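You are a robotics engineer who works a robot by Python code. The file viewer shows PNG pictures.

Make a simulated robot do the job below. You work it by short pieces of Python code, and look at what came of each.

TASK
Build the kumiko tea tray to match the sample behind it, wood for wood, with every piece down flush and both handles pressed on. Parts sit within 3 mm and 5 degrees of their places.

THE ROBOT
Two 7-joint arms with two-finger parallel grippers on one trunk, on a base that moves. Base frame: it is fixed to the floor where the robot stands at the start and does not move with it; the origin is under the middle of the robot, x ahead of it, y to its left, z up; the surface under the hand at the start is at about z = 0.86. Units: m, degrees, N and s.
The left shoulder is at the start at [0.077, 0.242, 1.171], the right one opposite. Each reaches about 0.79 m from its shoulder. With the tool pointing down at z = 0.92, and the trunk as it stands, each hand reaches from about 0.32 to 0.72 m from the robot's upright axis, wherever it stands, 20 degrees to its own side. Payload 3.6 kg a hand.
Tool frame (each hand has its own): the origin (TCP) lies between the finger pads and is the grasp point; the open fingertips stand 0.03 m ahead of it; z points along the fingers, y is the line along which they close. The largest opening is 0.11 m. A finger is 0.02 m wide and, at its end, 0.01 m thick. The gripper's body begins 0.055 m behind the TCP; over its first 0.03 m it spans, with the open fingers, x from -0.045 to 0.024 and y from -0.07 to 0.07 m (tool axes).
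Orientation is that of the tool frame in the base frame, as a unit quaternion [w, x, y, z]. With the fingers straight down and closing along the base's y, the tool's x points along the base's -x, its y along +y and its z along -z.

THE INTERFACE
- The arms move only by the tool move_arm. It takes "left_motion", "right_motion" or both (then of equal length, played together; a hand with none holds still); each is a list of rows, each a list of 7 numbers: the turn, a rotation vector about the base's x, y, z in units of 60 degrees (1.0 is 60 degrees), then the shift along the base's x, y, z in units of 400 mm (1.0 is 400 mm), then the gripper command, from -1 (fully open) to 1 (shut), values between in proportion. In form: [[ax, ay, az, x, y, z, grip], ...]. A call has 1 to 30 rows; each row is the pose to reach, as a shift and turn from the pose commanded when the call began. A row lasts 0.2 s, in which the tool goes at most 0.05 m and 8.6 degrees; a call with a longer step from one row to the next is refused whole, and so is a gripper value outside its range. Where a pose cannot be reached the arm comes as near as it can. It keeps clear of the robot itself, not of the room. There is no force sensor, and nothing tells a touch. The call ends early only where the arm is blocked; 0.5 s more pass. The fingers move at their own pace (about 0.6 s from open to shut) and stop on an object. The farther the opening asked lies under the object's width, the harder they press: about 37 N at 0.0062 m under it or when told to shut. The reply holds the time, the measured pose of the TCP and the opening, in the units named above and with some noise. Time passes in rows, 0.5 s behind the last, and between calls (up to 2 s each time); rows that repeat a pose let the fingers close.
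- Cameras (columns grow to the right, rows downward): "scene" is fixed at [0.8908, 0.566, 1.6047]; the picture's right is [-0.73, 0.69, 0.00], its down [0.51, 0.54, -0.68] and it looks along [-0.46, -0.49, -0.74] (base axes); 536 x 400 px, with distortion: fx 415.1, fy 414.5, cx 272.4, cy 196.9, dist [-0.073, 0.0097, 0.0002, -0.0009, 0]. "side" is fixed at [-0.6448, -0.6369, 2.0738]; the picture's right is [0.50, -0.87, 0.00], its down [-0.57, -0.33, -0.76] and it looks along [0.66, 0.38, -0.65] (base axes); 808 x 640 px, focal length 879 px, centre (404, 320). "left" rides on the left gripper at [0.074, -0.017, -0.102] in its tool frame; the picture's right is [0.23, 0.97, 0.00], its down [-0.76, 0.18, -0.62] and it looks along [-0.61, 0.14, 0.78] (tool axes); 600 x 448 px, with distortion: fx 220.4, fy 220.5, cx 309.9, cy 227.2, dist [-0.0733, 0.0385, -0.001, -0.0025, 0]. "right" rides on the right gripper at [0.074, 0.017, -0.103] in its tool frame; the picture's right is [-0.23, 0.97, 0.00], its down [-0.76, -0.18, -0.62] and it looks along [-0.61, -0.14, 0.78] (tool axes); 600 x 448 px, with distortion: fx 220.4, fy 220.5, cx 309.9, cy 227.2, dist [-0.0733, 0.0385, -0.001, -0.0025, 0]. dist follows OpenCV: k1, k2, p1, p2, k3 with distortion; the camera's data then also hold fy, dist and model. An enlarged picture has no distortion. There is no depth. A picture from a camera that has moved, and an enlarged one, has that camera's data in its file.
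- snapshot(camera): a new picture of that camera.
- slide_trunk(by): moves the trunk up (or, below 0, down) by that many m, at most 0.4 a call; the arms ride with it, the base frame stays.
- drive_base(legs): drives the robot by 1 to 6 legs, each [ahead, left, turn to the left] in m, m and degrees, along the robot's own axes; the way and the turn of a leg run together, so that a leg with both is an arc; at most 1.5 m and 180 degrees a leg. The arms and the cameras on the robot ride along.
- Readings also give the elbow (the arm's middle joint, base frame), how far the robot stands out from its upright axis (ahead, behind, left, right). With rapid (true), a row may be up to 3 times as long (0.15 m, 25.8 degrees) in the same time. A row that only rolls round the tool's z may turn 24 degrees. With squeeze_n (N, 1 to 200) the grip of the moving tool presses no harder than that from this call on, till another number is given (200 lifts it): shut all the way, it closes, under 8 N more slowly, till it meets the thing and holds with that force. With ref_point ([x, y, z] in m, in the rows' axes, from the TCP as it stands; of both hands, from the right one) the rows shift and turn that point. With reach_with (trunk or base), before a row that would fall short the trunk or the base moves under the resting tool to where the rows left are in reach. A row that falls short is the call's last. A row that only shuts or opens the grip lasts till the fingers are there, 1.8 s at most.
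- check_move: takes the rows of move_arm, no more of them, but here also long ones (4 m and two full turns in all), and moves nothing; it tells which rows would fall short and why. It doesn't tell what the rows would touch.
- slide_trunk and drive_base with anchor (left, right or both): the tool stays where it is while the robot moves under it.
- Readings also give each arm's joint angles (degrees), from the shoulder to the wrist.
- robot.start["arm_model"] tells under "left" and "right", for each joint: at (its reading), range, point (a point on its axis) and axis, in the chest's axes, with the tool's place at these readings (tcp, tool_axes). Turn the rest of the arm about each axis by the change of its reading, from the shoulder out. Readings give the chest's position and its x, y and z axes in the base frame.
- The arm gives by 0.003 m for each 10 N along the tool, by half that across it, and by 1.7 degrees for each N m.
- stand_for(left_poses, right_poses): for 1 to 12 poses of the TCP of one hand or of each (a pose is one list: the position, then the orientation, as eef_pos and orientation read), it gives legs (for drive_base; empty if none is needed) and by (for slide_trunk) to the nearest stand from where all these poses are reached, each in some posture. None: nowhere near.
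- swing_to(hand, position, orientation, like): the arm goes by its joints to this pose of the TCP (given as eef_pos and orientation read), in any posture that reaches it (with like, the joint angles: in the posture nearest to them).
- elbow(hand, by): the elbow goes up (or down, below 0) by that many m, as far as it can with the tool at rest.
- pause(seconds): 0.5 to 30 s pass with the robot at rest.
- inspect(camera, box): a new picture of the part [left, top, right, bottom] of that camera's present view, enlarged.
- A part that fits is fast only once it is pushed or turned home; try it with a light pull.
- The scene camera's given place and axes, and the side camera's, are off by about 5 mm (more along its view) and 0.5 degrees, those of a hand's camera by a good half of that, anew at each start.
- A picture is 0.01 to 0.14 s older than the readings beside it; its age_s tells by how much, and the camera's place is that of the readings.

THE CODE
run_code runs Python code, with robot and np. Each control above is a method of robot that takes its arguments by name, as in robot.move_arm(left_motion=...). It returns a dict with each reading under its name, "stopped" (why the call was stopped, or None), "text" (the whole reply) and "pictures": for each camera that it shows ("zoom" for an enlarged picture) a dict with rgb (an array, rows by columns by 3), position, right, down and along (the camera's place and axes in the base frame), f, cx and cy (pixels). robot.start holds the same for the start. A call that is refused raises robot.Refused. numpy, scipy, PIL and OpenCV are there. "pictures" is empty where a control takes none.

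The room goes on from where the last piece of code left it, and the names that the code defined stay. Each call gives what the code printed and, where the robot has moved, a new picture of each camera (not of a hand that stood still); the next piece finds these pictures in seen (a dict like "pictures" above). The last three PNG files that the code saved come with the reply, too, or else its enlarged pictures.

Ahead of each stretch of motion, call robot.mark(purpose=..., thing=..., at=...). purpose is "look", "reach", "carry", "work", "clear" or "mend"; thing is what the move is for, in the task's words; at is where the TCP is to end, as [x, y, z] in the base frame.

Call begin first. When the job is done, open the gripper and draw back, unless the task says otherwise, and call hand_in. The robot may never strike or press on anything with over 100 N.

Request:
begin()

```text
The code runs in /workdir/runs/start0.
clock: 0.0
left_eef_pos: [0.4421, 0.2521, 1.1931]
left_orientation: [0.0, -0.001, 1.0, 0.0]
left_width: 0.1101
left_joint angles: [140.9, 49.2, -105.4, 102.6, 163.9, -125.5, 96.7]
left_elbow: [0.2475, 0.4601, 1.314]
right_eef_pos: [0.4815, -0.1362, 1.1151]
right_orientation: [-0.001, 0.0, 1.0, -0.001]
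right_width: 0.1103
right_joint angles: [126.6, 31.9, -102.2, 97.8, -101.9, 109.3, -151.9]
right_elbow: [0.3295, -0.3811, 1.2953]
trunk travel left (down, up): [-0.288, 0.475]
robot x, y, heading: [0.0006, 0.0009, -0.3]
stands out: [0.537, 0.277, 0.532, 0.451]
chest position: [0.0585, 0.0003, 1.1752]
chest axes: [[0.9872, 0.0, -0.1593], [0.0, 1.0, -0.0001], [0.1593, 0.0001, 0.9872]]
at 0 s; pictures: scene, right, left, side
```

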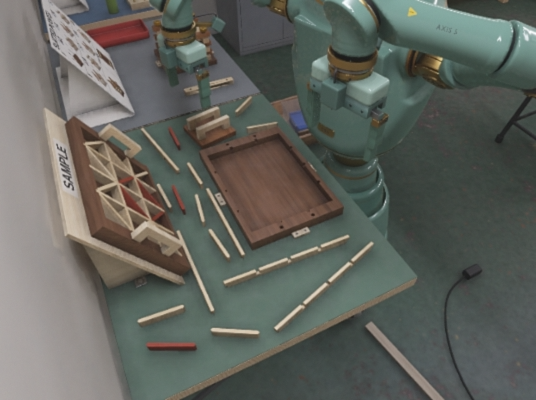

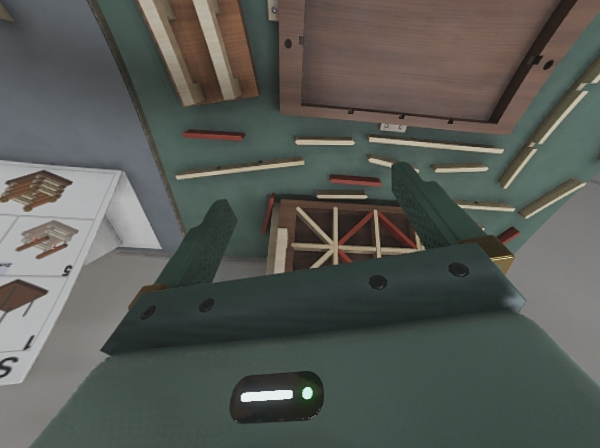

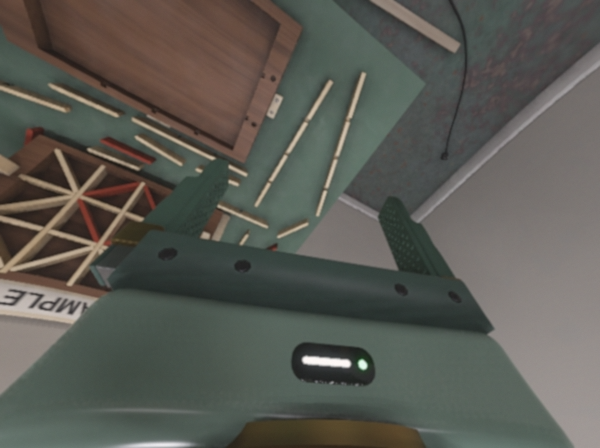

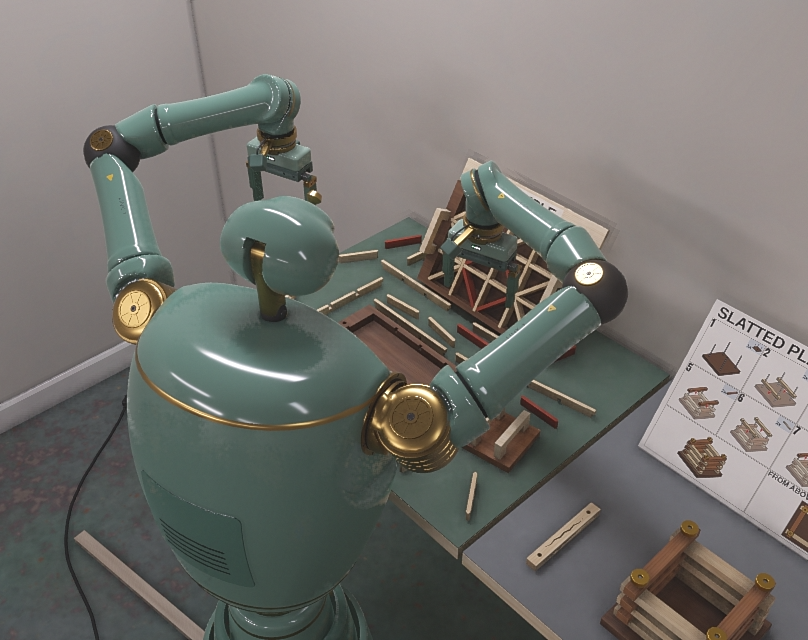

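```python
import numpy as np, cv2
from PIL import Image
print(robot.start.keys())
for k,v in robot.start['pictures'].items():
    print(k,{a:(b if a!='rgb' else b.shape) for a,b in v.items()})
print(robot.start['text'])
r=robot.inspect(camera='scene',box=[40,100,220,300])
print({a:(b if a!='rgb' else b.shape) for a,b in r['pictures']['zoom'].items()})
Image.fromarray(r['pictures']['zoom']['rgb']).save('a.png')
r=robot.inspect(camera='scene',box=[180,90,360,270])
Image.fromarray(r['pictures']['zoom']['rgb']).save('b.png')
r=robot.inspect(camera='scene',box=[120,210,400,380])
Image.fromarray(r['pictures']['zoom']['rgb']).save('c.png')
```

```text
dict_keys(['stopped', 'text', 'clock', 'left_eef_pos', 'left_orientation', 'left_width', 'left_joint angles', 'left_elbow', 'right_eef_pos', 'right_orientation', 'right_width', 'right_joint angles', 'right_elbow', 'trunk travel left (down, up)', 'robot x, y, heading', 'stands out', 'chest position', 'chest axes', 'pictures', 'arm_model'])
scene {'position': array([0.8908, 0.566 , 1.6047]), 'right': array([-0.7277,  0.6859,  0.    ]), 'down': array([ 0.5053,  0.536 , -0.6763]), 'along': array([-0.4639, -0.4921, -0.7366]), 'f': 415.1, 'cx': 272.4, 'cy': 196.9, 'fy': 414.5, 'dist': array([-0.073 ,  0.0097,  0.0002, -0.0009,  0.    ]), 'model': 'radial', 'age_s': 0.103, 'rgb': (400, 536, 3)}
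right {'position': array([ 0.4071, -0.1215,  1.2176]), 'right': array([ 2.259e-01,  9.741e-01, -8.000e-04]), 'down': array([ 0.7626, -0.1762,  0.6224]), 'along': array([ 0.6062, -0.1411, -0.7827]), 'f': 220.4, 'cx': 309.9, 'cy': 227.2, 'fy': 220.5, 'dist': array([-0.0733,  0.0385, -0.001 , -0.0025,  0.    ]), 'model': 'radial', 'age_s': 0.107, 'rgb': (448, 600, 3)}
left {'position': array([0.3689, 0.2353, 1.2955]), 'right': array([-0.228 ,  0.9737, -0.002 ]), 'down': array([0.7614, 0.1795, 0.6229]), 'along': array([ 0.6068,  0.1404, -0.7823]), 'f': 220.4, 'cx': 309.9, 'cy': 227.2, 'fy': 220.5, 'dist': array([-0.0733,  0.0385, -0.001 , -0.0025,  0.    ]), 'model': 'radial', 'age_s': 0.106, 'rgb': (448, 600, 3)}
side {'position': array([-0.6448, -0.6369,  2.0738]), 'right': array([ 0.5004, -0.8658,  0.    ]), 'down': array([-0.5657, -0.327 , -0.757 ]), 'along': array([ 0.6554,  0.3788, -0.6534]), 'f': 879.2, 'cx': 404.0, 'cy': 320.0, 'age_s': 0.09, 'rgb': (640, 808, 3)}
clock: 0.0
left_eef_pos: [0.4421, 0.2521, 1.1931]
left_orientation: [0.0, -0.001, 1.0, 0.0]
left_width: 0.1101
left_joint angles: [140.9, 49.2, -105.4, 102.6, 163.9, -125.5, 96.7]
left_elbow: [0.2475, 0.4601, 1.314]
right_eef_pos: [0.4815, -0.1362, 1.1151]
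right_orientation: [-0.001, 0.0, 1.0, -0.001]
right_width: 0.1103
right_joint angles: [126.6, 31.9, -102.2, 97.8, -101.9, 109.3, -151.9]
right_elbow: [0.3295, -0.3811, 1.2953]
trunk travel left (down, up): [-0.288, 0.475]
robot x, y, heading: [0.0006, 0.0009, -0.3]
stands out: [0.537, 0.277, 0.532, 0.451]
chest position: [0.0585, 0.0003, 1.1752]
chest axes: [[0.9872, 0.0, -0.1593], [0.0, 1.0, -0.0001], [0.1593, 0.0001, 0.9872]]
{'position': array([0.8908, 0.566 , 1.6047]), 'right': array([-0.7277,  0.6859,  0.    ]), 'down': array([ 0.5053,  0.536 , -0.6763]), 'along': array([-0.4639, -0.4921, -0.7366]), 'f': 798.7, 'cx': 547.8, 'cy': 191.6, 'age_s': 0.103, 'rgb': (396, 536, 3)}
at 0 s; pictures: a.png, b.png, c.png
```

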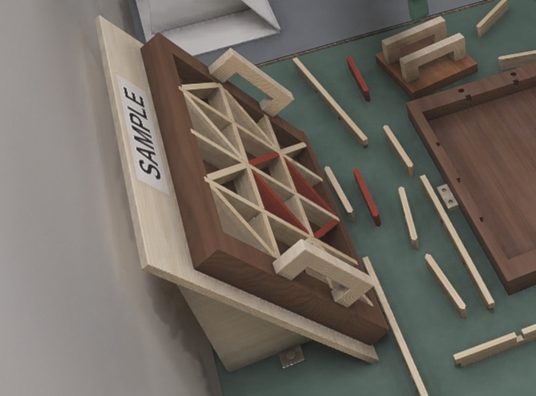

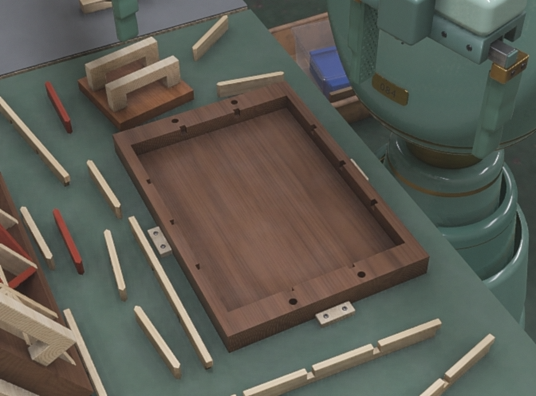

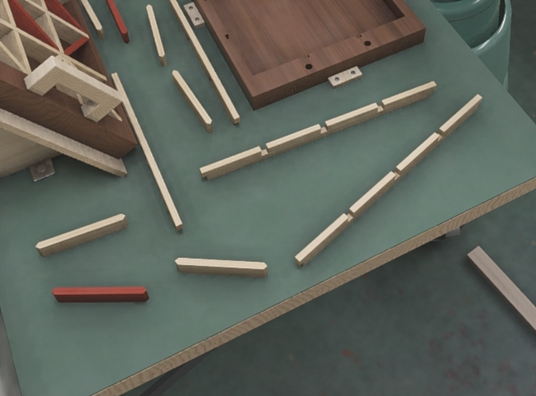

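```python
import pickle
def proj(c,P):
    P=np.asarray(P,float); d=P-np.asarray(c['position'])
    x=d@np.asarray(c['right']); y=d@np.asarray(c['down']); z=d@np.asarray(c['along'])
    x=x/z; y=y/z
    if 'dist' in c and c['dist'] is not None:
        k1,k2,p1,p2,k3=c['dist']; r2=x*x+y*y; rad=1+k1*r2+k2*r2**2+k3*r2**3
        x,y=x*rad+2*p1*x*y+p2*(r2+2*x*x), y*rad+p1*(r2+2*y*y)+2*p2*x*y
    u=c['f']*x+c['cx']; v=c.get('fy',c['f'])*y+c['cy']
    u=np.where(z>0,u,-1e4); v=np.where(z>0,v,-1e4)
    return np.stack([u,v],-1)
def ray(c,u,v):
    if 'dist' in c and c['dist'] is not None:
        K=np.array([[c['f'],0,c['cx']],[0,c.get('fy',c['f']),c['cy']],[0,0,1]])
        x,y=cv2.undistortPointsIter(np.array([[[u,v]]],float),K,np.array(c['dist']),None,None,(3,50,1e-9))[0,0]
    else:
        x=(u-c['cx'])/c['f']; y=(v-c['cy'])/c.get('fy',c['f'])
    d=x*np.asarray(c['right'])+y*np.asarray(c['down'])+np.asarray(c['along'])
    return d/np.linalg.norm(d)
def onz(c,u,v,z):
    d=ray(c,u,v); p=np.asarray(c['position']); return p+d*(z-p[2])/d[2]
def tiles(cam,box,zoom):
    W,H={'scene':(536,400),'side':(808,640),'left':(600,448),'right':(600,448)}[cam]
    w=W/zoom; h=H/zoom; out=[]
    nx=max(1,int(np.ceil((box[2]-box[0]-w)/(w*0.85)))+1); ny=max(1,int(np.ceil((box[3]-box[1]-h)/(h*0.85)))+1)
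    for x in np.linspace(box[0],max(box[0],box[2]-w),nx):
        for y in np.linspace(box[1],max(box[1],box[3]-h),ny):
            x=min(x,W-w); y=min(y,H-h)
            r=robot.inspect(camera=cam,box=[int(x),int(y),int(x+w),int(y+h)])
            out.append(r['pictures']['zoom'])
    return out
def render(cams,P):
    img=np.zeros(P.shape[:2]+(3,),np.uint8); best=np.full(P.shape[:2],-1.0)
    for c in cams:
        uv=proj(c,P).astype(np.float32); H,W=c['rgb'].shape[:2]
        m=np.minimum(np.minimum(uv[...,0],W-1-uv[...,0]),np.minimum(uv[...,1],H-1-uv[...,1]))
        w=cv2.remap(np.ascontiguousarray(c['rgb']),uv[...,0],uv[...,1],cv2.INTER_CUBIC)
        k=(m>best)&(m>=0); img[k]=w[k]; best[k]=m[k]
    return img
def top(cams,z,xr,yr,res=0.0005,grid=0.05,gain=1.0):
    # picture: up=+x, left=+y
    xs=np.arange(xr[1],xr[0],-res); ys=np.arange(yr[1],yr[0],-res)
    X,Y=np.meshgrid(xs,ys,indexing='ij'); P=np.stack([X,Y,np.full_like(X,z)],-1)
    img=render(cams,P)
    if gain!=1: img=np.clip(img*float(gain),0,255).astype(np.uint8)
    if grid:
        for x in np.arange(np.ceil(xr[0]/grid)*grid,xr[1],grid):
            r_=int(round((xr[1]-x)/res)); cv2.putText(img,'%.2f'%x,(2,r_+4),0,0.4,(255,255,0),1)
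            for y in np.arange(np.ceil(yr[0]/grid)*grid,yr[1],grid):
                c_=int(round((yr[1]-y)/res)); cv2.drawMarker(img,(c_,r_),(0,255,255),0,5,1)
        for y in np.arange(np.ceil(yr[0]/grid)*grid,yr[1],grid):
            c_=int(round((yr[1]-y)/res)); cv2.putText(img,'%.2f'%y,(c_-15,12),0,0.4,(255,255,0),1)
    return img
def save(img,n): Image.fromarray(img).save(n)
T0={}
T0['scene']=tiles('scene',[40,80,420,400],4)
T0['side']=tiles('side',[280,140,680,560],4)
T0['right']=tiles('right',[120,0,600,290],3.5)
T0['left']=tiles('left',[0,0,430,320],3.5)
print({k:len(v) for k,v in T0.items()})
save(top(T0['scene'],0.872,(0.2,0.85),(-0.45,0.5),0.0007),'a.png')
save(top(T0['right'],0.872,(0.2,0.85),(-0.45,0.5),0.0007),'b.png')
save(top(T0['left'],0.872,(0.2,0.85),(-0.45,0.5),0.0007),'c.png')
```

```text
{'scene': 16, 'side': 9, 'right': 12, 'left': 9}
at 0 s; pictures: a.png, b.png, c.png
```

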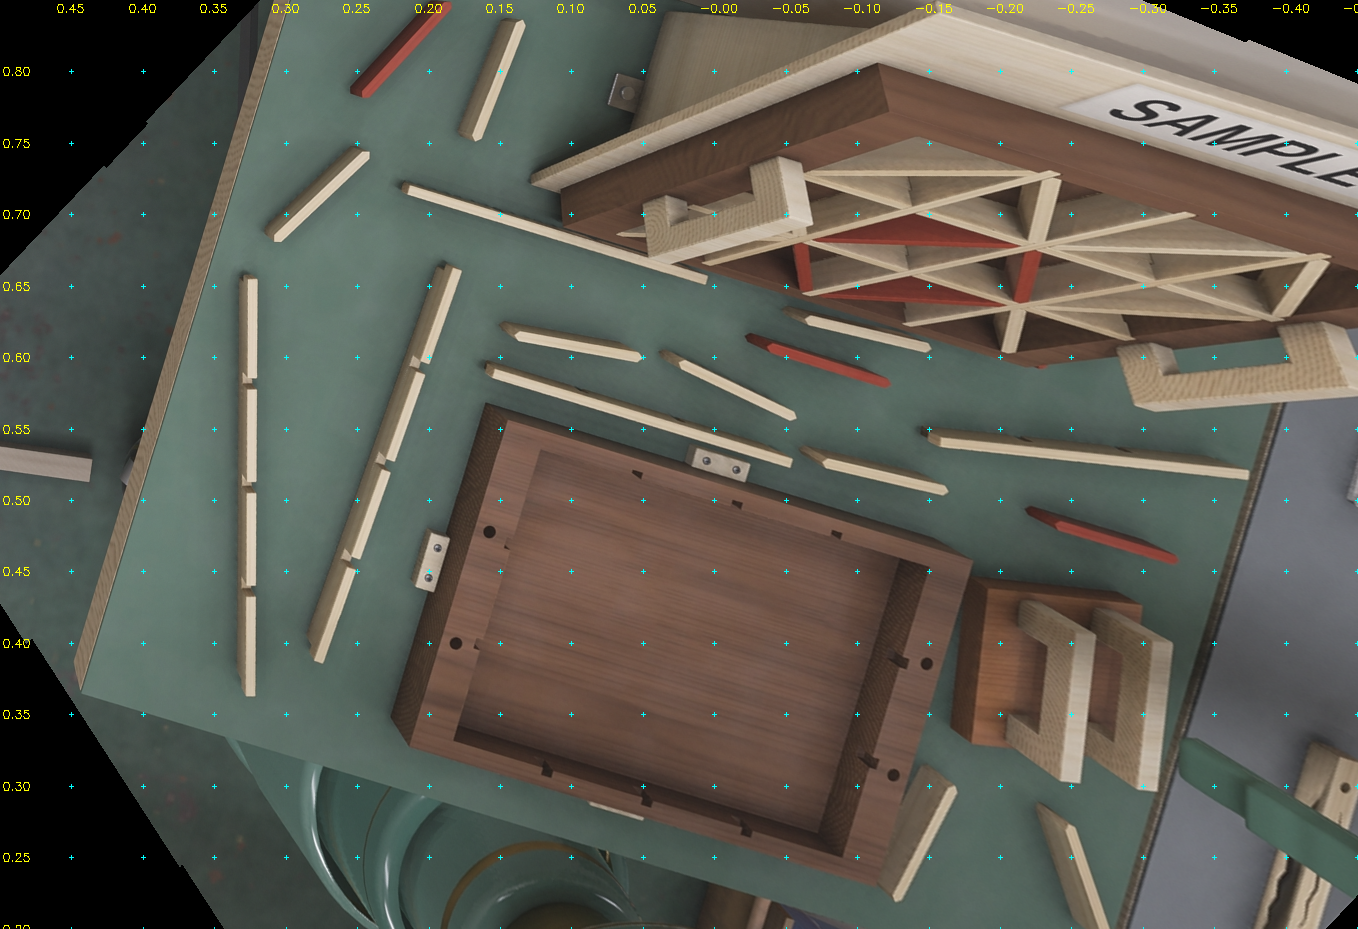

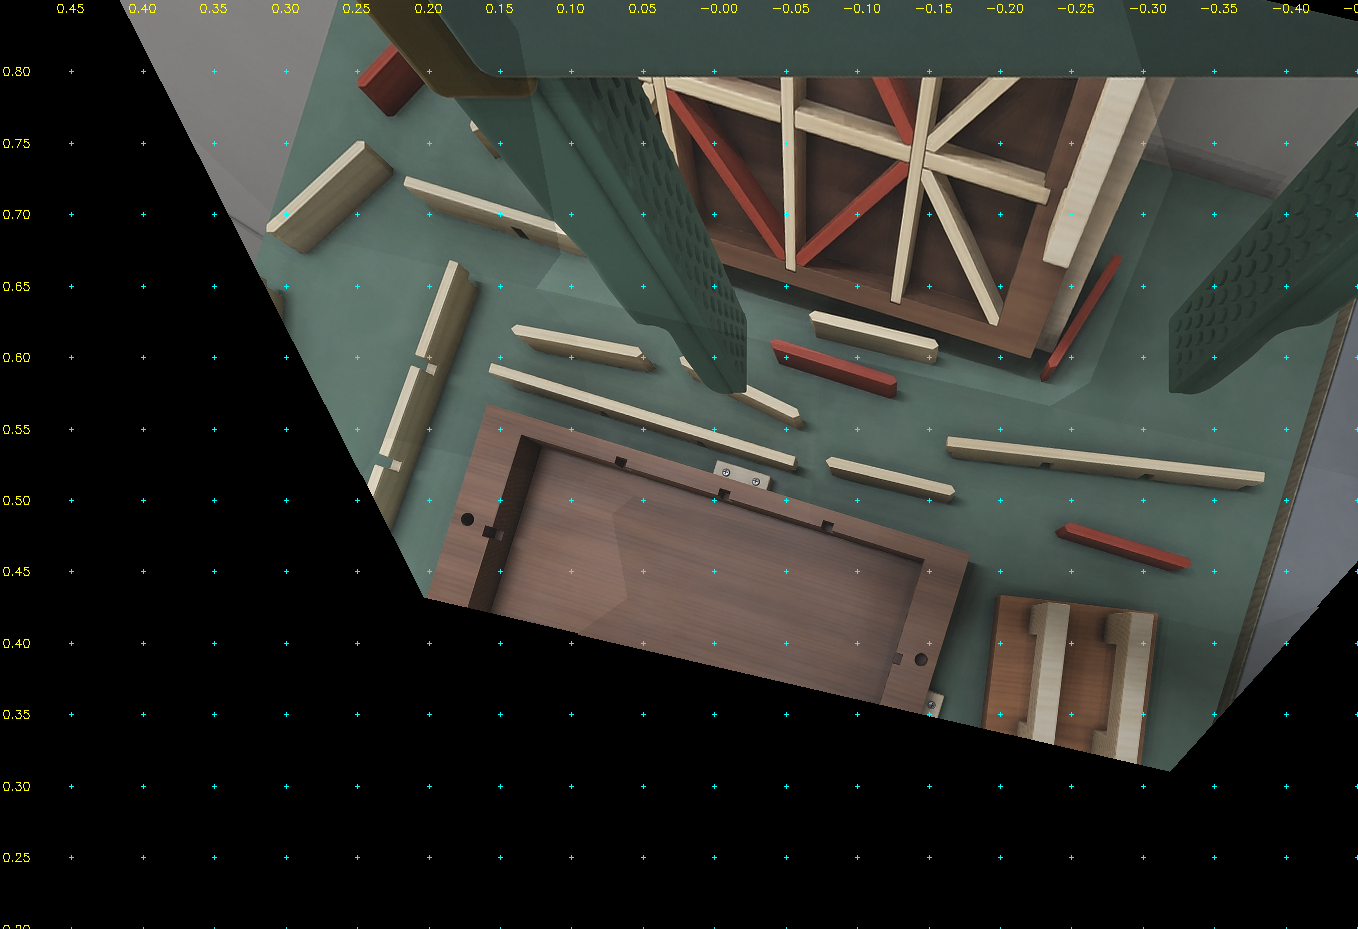

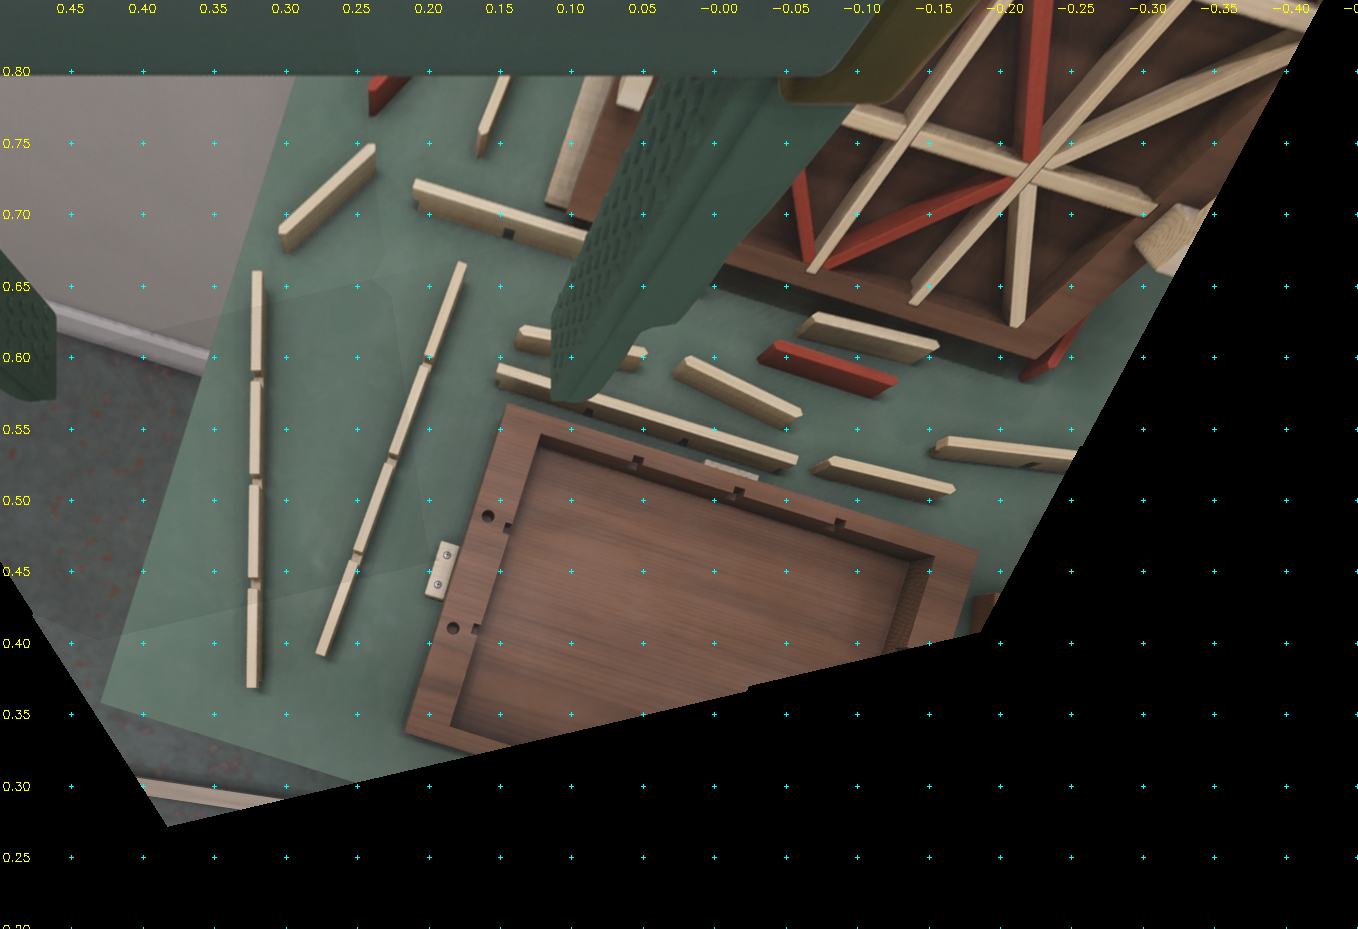

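```python
save(top(T0['side'],0.872,(0.15,0.9),(-0.45,0.5),0.0007),'a.png')
r=robot.inspect(camera='side',box=[410,170,590,350]); save(r['pictures']['zoom']['rgb'],'b.png')
r=robot.inspect(camera='left',box=[0,120,240,320]); save(cv2.resize(r['pictures']['zoom']['rgb'],None,fx=2,fy=2,interpolation=cv2.INTER_CUBIC)[::-1,::-1],'c.png')
```

```text
at 0 s; pictures: a.png, b.png, c.png
```

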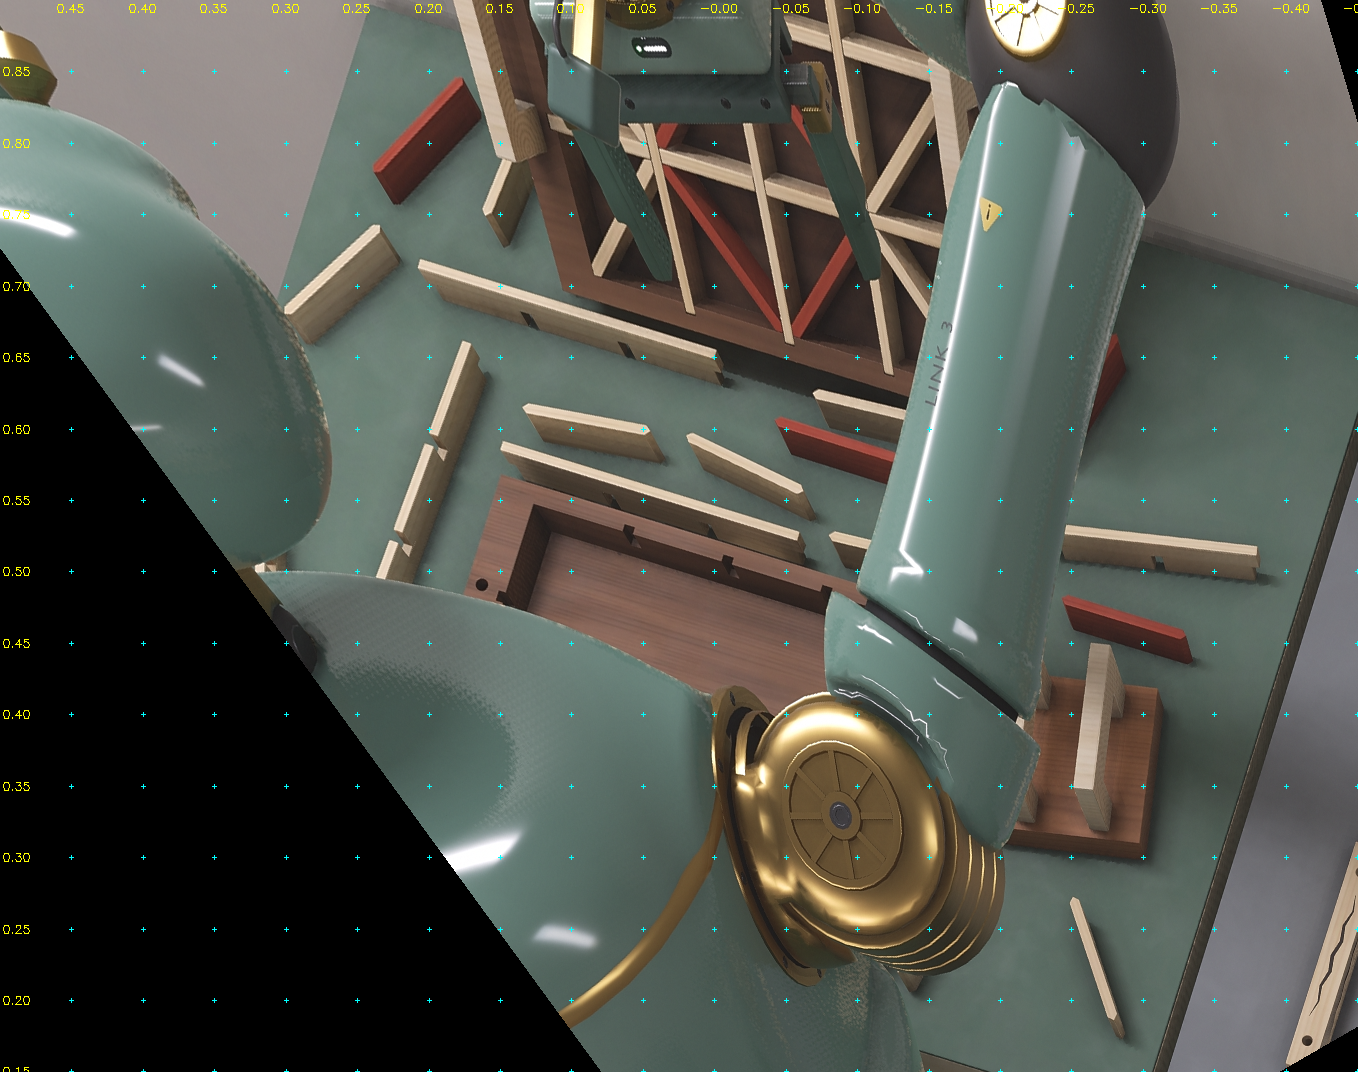

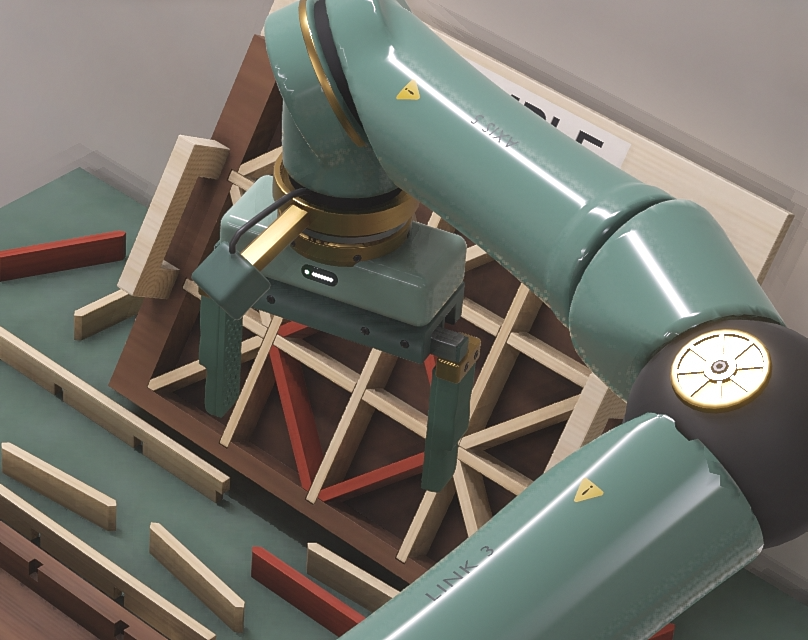

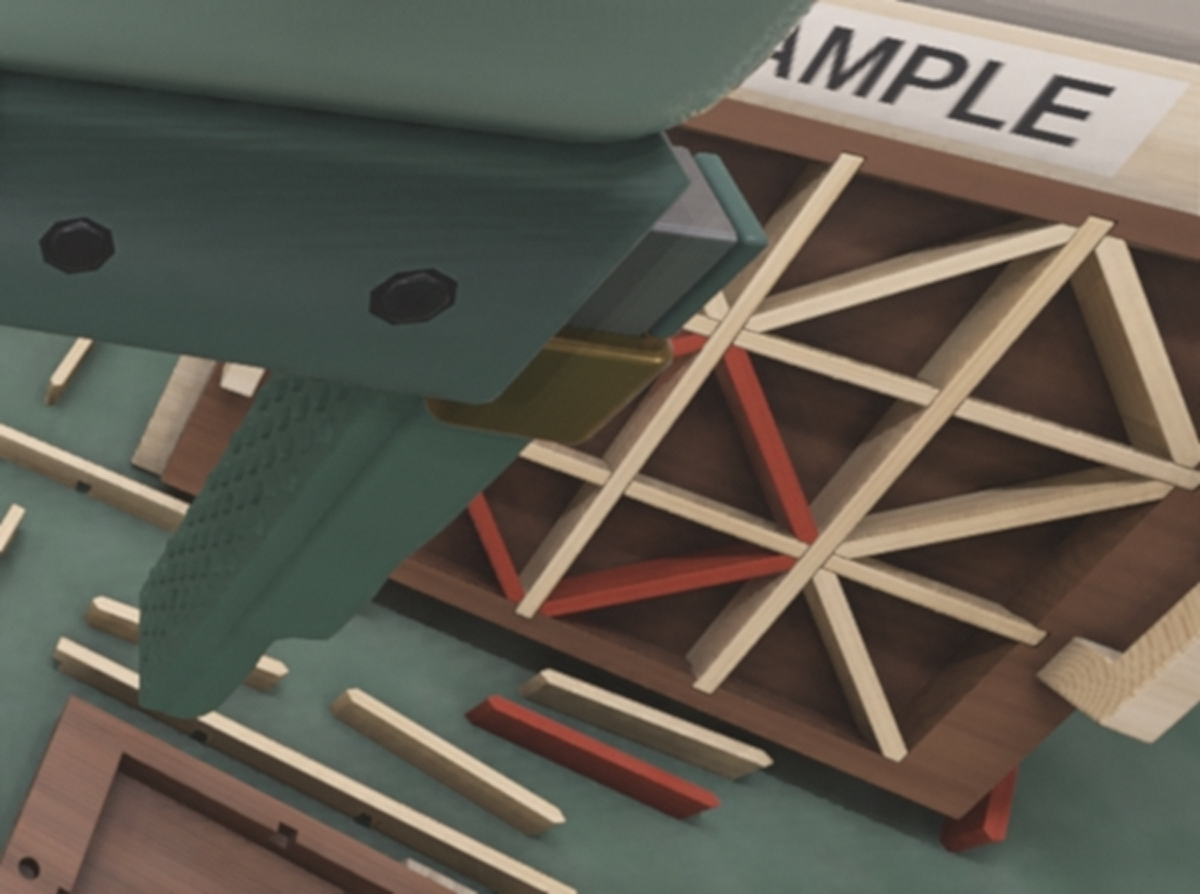

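```python
R_=[robot.snapshot(camera='right') for i in range(12)]
print(R_[0].keys()); print(R_[0]['text'])
for r in R_[:12]:
    print(r.get('right_eef_pos'),r.get('right_orientation'),r.get('right_width'),r['pictures']['right']['position'],r['pictures']['right']['along'],r.get('robot x, y, heading'),r.get('clock'))
import pprint; pprint.pprint(robot.start['arm_model'])
```

```text
dict_keys(['stopped', 'text', 'taken', 'pictures'])
taken
None None None [ 0.4071 -0.1215  1.2176] [ 0.6062 -0.1411 -0.7827] None None
None None None [ 0.4071 -0.1215  1.2176] [ 0.6062 -0.1411 -0.7827] None None
None None None [ 0.4071 -0.1215  1.2176] [ 0.6062 -0.1411 -0.7827] None None
None None None [ 0.4071 -0.1215  1.2176] [ 0.6062 -0.1411 -0.7827] None None
None None None [ 0.4071 -0.1215  1.2176] [ 0.6062 -0.1411 -0.7827] None None
None None None [ 0.4071 -0.1215  1.2176] [ 0.6062 -0.1411 -0.7827] None None
None None None [ 0.4071 -0.1215  1.2176] [ 0.6062 -0.1411 -0.7827] None None
None None None [ 0.4071 -0.1215  1.2176] [ 0.6062 -0.1411 -0.7827] None None
None None None [ 0.4071 -0.1215  1.2176] [ 0.6062 -0.1411 -0.7827] None None
None None None [ 0.4071 -0.1215  1.2176] [ 0.6062 -0.1411 -0.7827] None None
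None None None [ 0.4071 -0.1215  1.2176] [ 0.6062 -0.1411 -0.7827] None None
None None None [ 0.4071 -0.1215  1.2176] [ 0.6062 -0.1411 -0.7827] None None
{'left': {'at': [140.92, 49.18, -105.44, 102.55, 163.86, -125.47, 96.71],
          'axis': [[0.0, -1.0, -0.0001],
                   [-0.7766, 0.0, 0.63],
                   [-0.4118, -0.7567, -0.5077],
                   [0.6216, 0.1741, -0.7637],
                   [-0.5609, 0.7795, -0.2788],
                   [-0.9292, 0.1003, 0.3557],
                   [-0.1604, 0.0005, 0.9871]],
          'point': [[0.0193, 0.1736, 0.0002],
                    [0.0193, 0.2416, 0.0002],
                    [0.0579, 0.3125, 0.0477],
                    [0.1672, 0.4594, 0.1702],
                    [0.2349, 0.4051, 0.2129],
                    [0.3447, 0.2524, 0.2675],
                    [0.3535, 0.2524, 0.2132]],
          'range': [[-66.0, 170.0],
                    [-23.0, 147.0],
                    [-147.0, 147.0],
                    [2.0, 144.0],
                    [-164.0, 164.0],
                    [-164.0, 164.0],
                    [-172.0, 172.0]],
          'slides': [False, False, False, False, False, False, False],
          'tcp': [0.3752, 0.2523, 0.08],
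          'tool_axes': [[-0.9871, -0.0013, -0.1604],
                        [-0.0012, 1.0, -0.0007],
                        [0.1604, -0.0005, -0.9871]]},
 'right': {'at': [126.64, 31.9, -102.2, 97.79, -101.89, 109.31, -151.87],
           'axis': [[0.0, -1.0, -0.0001],
                    [0.5973, 0.0, -0.802],
                    [0.6809, -0.5285, 0.507],
                    [-0.4942, 0.1793, 0.8506],
                    [0.4432, 0.8938, 0.0691],
                    [-0.3239, 0.7634, -0.5588],
                    [0.159, -0.0001, -0.9873]],
           'point': [[0.0193, -0.1737, 0.0002],
                     [0.0193, -0.2418, 0.0002],
                     [0.083, -0.2912, 0.0476],
                     [0.2475, -0.3825, 0.1624],
                     [0.3102, -0.3121, 0.184],
                     [0.397, -0.1371, 0.1975],
                     [0.4057, -0.1371, 0.1432]],
           'range': [[-66.0, 170.0],
                     [-23.0, 147.0],
                     [-147.0, 147.0],
                     [2.0, 144.0],
                     [-164.0, 164.0],
                     [-164.0, 164.0],
                     [-172.0, 172.0]],
           'slides': [False, False, False, False, False, False, False],
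           'tcp': [0.4272, -0.1371, 0.0099],
           'tool_axes': [[-0.9873, -0.0004, -0.159],
                         [-0.0003, 1.0, -0.0001],
                         [0.159, -0.0001, -0.9873]]}}
at 0 s; pictures: none, as the robot has not moved
```

```python
from scipy.spatial.transform import Rotation as Rot
def Rdown(yaw):  # yaw=0: fingers close along base y, strip along base x
    return Rot.from_euler('z',yaw,degrees=True)*Rot.from_quat([0,1,0,0])
def q_wxyz(R):
    q=R.as_quat(); return [float(q[3]),float(q[0]),float(q[1]),float(q[2])]
def R_wxyz(q): return Rot.from_quat([q[1],q[2],q[3],q[0]])
for nm,h,p,yaw in [('redfar','left',[0.815,0.215,0.895],-44),('palefar','left',[0.79,0.155,0.895],-20),('pale3','left',[0.715,0.275,0.895],-47),('near1','right',[0.26,-0.15,0.895],-25),('near2','right',[0.22,-0.27,0.895],20),('red','right',[0.63,-0.255,0.895],-30)]:
    r=robot.stand_for(**{h+'_poses':[p+q_wxyz(Rdown(yaw))]})
    print(nm,r if r is None else r.get('text'))
```

```text
redfar legs: [[0.15, 0.075, 0.0], [0.0, 0.0, -60.0]]
by: 0.1
palefar legs: [[0.075, 0.075, 0.0], [0.0, 0.0, -60.0]]
by: 0.0
pale3 legs: [[0.075, 0.0, 0.0], [0.0, 0.0, -30.0]]
by: 0.0
near1 legs: []
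by: 0.1
near2 legs: []
by: 0.1
red legs: [[0.075, 0.0, 0.0]]
by: 0.0
at 0 s; pictures: scene, side
```

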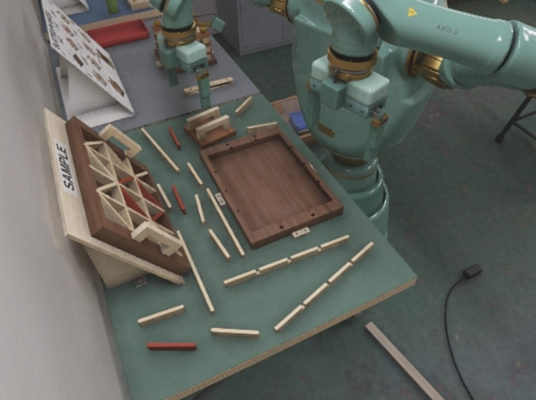

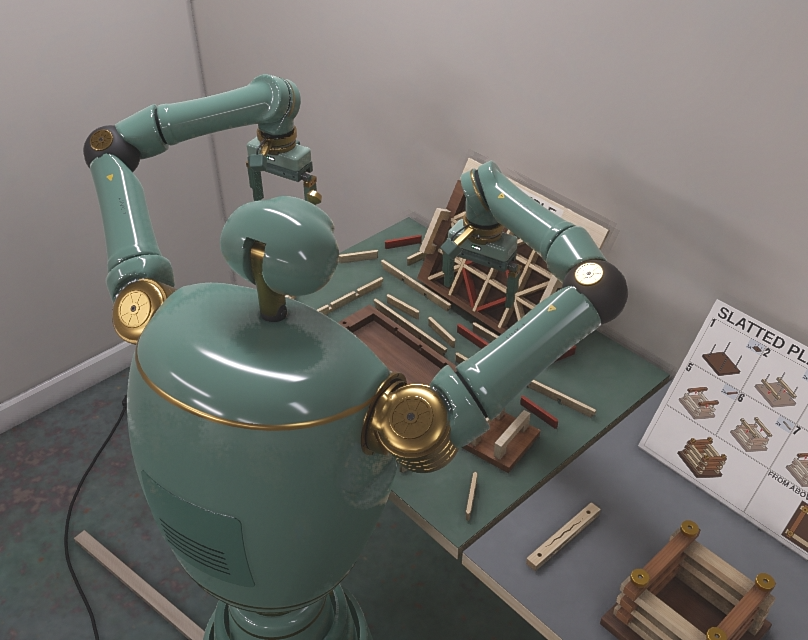

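```python
import time
from scipy.optimize import least_squares
def pk(cam,col,row):
    x0=0.9 if cam=='side' else 0.85
    return np.array([x0-row*0.0007,0.5-col*0.0007,0.872])
obs={
'oFL':dict(scene=(507,421),right=(487,405),left=(507,403),side=(501,477)),
'oFR':dict(scene=(973,561),right=(969,553),left=(979,550)),
'oNL':dict(scene=(410,745),left=(405,732)),
'iFL':dict(scene=(541,450),right=(521,435),left=(541,433),side=(534,505)),
'iFR':dict(scene=(926,566),right=(924,559),left=(935,556)),
'iNL':dict(scene=(454,740),left=(450,725)),
'hLF':dict(scene=(489,532),right=(467,519),left=(488,516),side=(482,584)),
'hLN':dict(scene=(456,643),left=(453,628)),
'hRF':dict(scene=(926,664),right=(921,659)),
'L1f':dict(scene=(252,279),left=(257,271)),
'L1n':dict(scene=(250,695),left=(252,687)),
'L2f':dict(scene=(456,268),left=(462,262),right=(454,261),side=(466,342)),
'L2n':dict(scene=(319,661),left=(320,655)),
'CAl':dict(scene=(490,370),right=(491,367),left=(499,367),side=(502,445)),
'CAr':dict(scene=(792,463),right=(796,461),left=(797,460),side=(799,536)),
'CBl':dict(scene=(408,188),right=(405,180),left=(415,183),side=(420,263)),
'CBr':dict(scene=(707,280),side=(716,353)),
'CCl':dict(scene=(940,441),right=(948,440),left=(947,440)),
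'CCr':dict(scene=(1248,474),right=(1264,477),side=(1257,550)),
'scr1':dict(scene=(437,548),left=(447,555)),
'scr3':dict(scene=(706,461),right=(726,472)),
'scr4':dict(scene=(736,469),right=(756,481)),
}
cams=['scene','side','left','right']
C0={k:T0[k][0] for k in cams}
def Rc(c): 
    M=np.stack([c['right'],c['down'],c['along']],1); U,S,Vt=np.linalg.svd(M); return U@Vt
names=list(obs)
def res(p):
    out=[]
    for i,n in enumerate(names):
        P=p[24+3*i:27+3*i]
        for cam,(a,b) in obs[n].items():
            j=cams.index(cam); c=C0[cam]; R0=Rc(c)
            m=R0.T@(pk(cam,a,b)-c['position']); m=m/np.linalg.norm(m)
            R1=R0@Rot.from_rotvec(p[6*j+3:6*j+6]).as_matrix()
            d=R1.T@(P-c['position']-R0@p[6*j:6*j+3])
            out+=list(np.cross(m,d)/0.0007)
    for j in range(4):
        s=1 if j<2 else 0.55
        out+=list(p[6*j:6*j+3]/(np.array([0.004,0.004,0.008])*s))+list(p[6*j+3:6*j+6]/np.radians(0.4*s))
    return np.array(out)
p0=np.concatenate([np.zeros(24)]+[pk(list(obs[n])[0],*list(obs[n].values())[0]) for n in names])
s=least_squares(res,p0,x_scale=0.001)
print(s.cost, np.round(s.x[:24].reshape(4,6)*[1000,1000,1000,57.3,57.3,57.3],2))
PT={n:s.x[24+3*i:27+3*i] for i,n in enumerate(names)}
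for n in names: print(n,np.round(PT[n],4))
for a,b in [('oFL','oFR'),('oFL','oNL'),('iFL','iFR'),('iFL','iNL'),('hLF','hLN'),('hLF','hRF'),('L1f','L1n'),('L2f','L2n'),('CAl','CAr'),('CBl','CBr'),('CCl','CCr')]:
    d=PT[a]-PT[b]; print(a,b,round(np.linalg.norm(d),4),round(np.degrees(np.arctan2(d[1],d[0])),2))
ba0=s.x[:24].reshape(4,6).copy()
```

```text
10.847974344740496 [[-2.49 -2.16 -0.3   0.1  -0.01  0.39]
 [ 0.44 -1.04 -3.72  0.13 -0.05  0.09]
 [-0.41 -0.37 -2.43 -0.01  0.06 -0.14]
 [ 1.54 -0.76  3.31  0.01 -0.06 -0.01]]
oFL [0.5607 0.1468 0.8849]
oFR [ 0.4619 -0.1748  0.8856]
oNL [0.3373 0.2154 0.8846]
iFL [0.5406 0.1236 0.8852]
iFR [ 0.4579 -0.1447  0.8845]
iNL [0.3419 0.1853 0.8862]
hLF [0.4845 0.1596 0.8854]
hLN [0.408  0.1832 0.8854]
hRF [ 0.391  -0.1426  0.8852]
L1f [0.6568 0.3193 0.8763]
L1n [0.3672 0.3222 0.8764]
L2f [0.6635 0.1766 0.8762]
L2n [0.39   0.2744 0.8763]
CAl [0.5914 0.1516 0.8753]
CAr [ 0.5262 -0.0574  0.8765]
CBl [0.7192 0.2096 0.8758]
CBr [0.6543 0.001  0.8768]
CCl [ 0.5406 -0.1617  0.8764]
CCr [ 0.5156 -0.3785  0.8763]
scr1 [0.4619 0.1854 0.8653]
scr3 [ 0.5223 -0.0062  0.8654]
scr4 [ 0.5162 -0.0275  0.8652]
oFL oFR 0.3364 72.92
oFL oNL 0.2338 -17.06
iFL iFR 0.2808 72.88
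iFL iNL 0.208 -17.25
hLF hLN 0.08 -17.14
hLF hRF 0.3163 72.82
L1f L1n 0.2896 -0.57
L2f L2n 0.2905 -19.67
CAl CAr 0.219 72.69
CBl CBr 0.2185 72.72
CCl CCr 0.2182 83.41
at 0 s; pictures: none, as the robot has not moved
```

```python
def zoomat(cam,P,z=6,c=None):
    W,H={'scene':(536,400),'side':(808,640),'left':(600,448),'right':(600,448)}[cam]
    c=c or robot.snapshot(camera=cam)['pictures'][cam]
    u,v=proj(c,P); w=W/z; h=H/z
    x=int(np.clip(u-w/2,0,W-w-1)); y=int(np.clip(v-h/2,0,H-h-1))
    return robot.inspect(camera=cam,box=[x,y,int(x+w),int(y+h)])['pictures']['zoom']
def mont(ims,cols,sz=(600,448)):
    ims=[cv2.resize(np.ascontiguousarray(i),sz,interpolation=cv2.INTER_CUBIC) for i in ims]
    while len(ims)%cols: ims.append(np.zeros_like(ims[0]))
    return np.vstack([np.hstack(ims[i:i+cols]) for i in range(0,len(ims),cols)])
a=[zoomat('side',[0.66,0.02,0.87],10)['rgb'],zoomat('side',[0.53,0.03,0.88],10)['rgb'],zoomat('side',[0.63,0.18,0.87],10)['rgb'],zoomat('side',[0.37,-0.26,0.89],7)['rgb']]
save(mont(a,2,(700,554)),'a.png')
a=[zoomat('right',[0.39,-0.14,0.885],6)['rgb'],zoomat('right',[0.48,-0.08,0.88],6)['rgb'],zoomat('right',[0.39,-0.25,0.89],4)['rgb'],zoomat('right',[0.52,-0.12,0.87],6)['rgb']]
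save(mont(a,2,(700,523)),'b.png')
a=[zoomat('scene',[0.64,0.32,0.87],6)['rgb'],zoomat('scene',[0.36,-0.12,0.88],6)['rgb'],zoomat('scene',[0.37,-0.24,0.89],6)['rgb'],zoomat('scene',[0.76,0.24,0.87],5)['rgb']]
save(mont(a,2,(700,523)),'c.png')
```

```text
at 0 s; pictures: a.png, b.png, c.png
```

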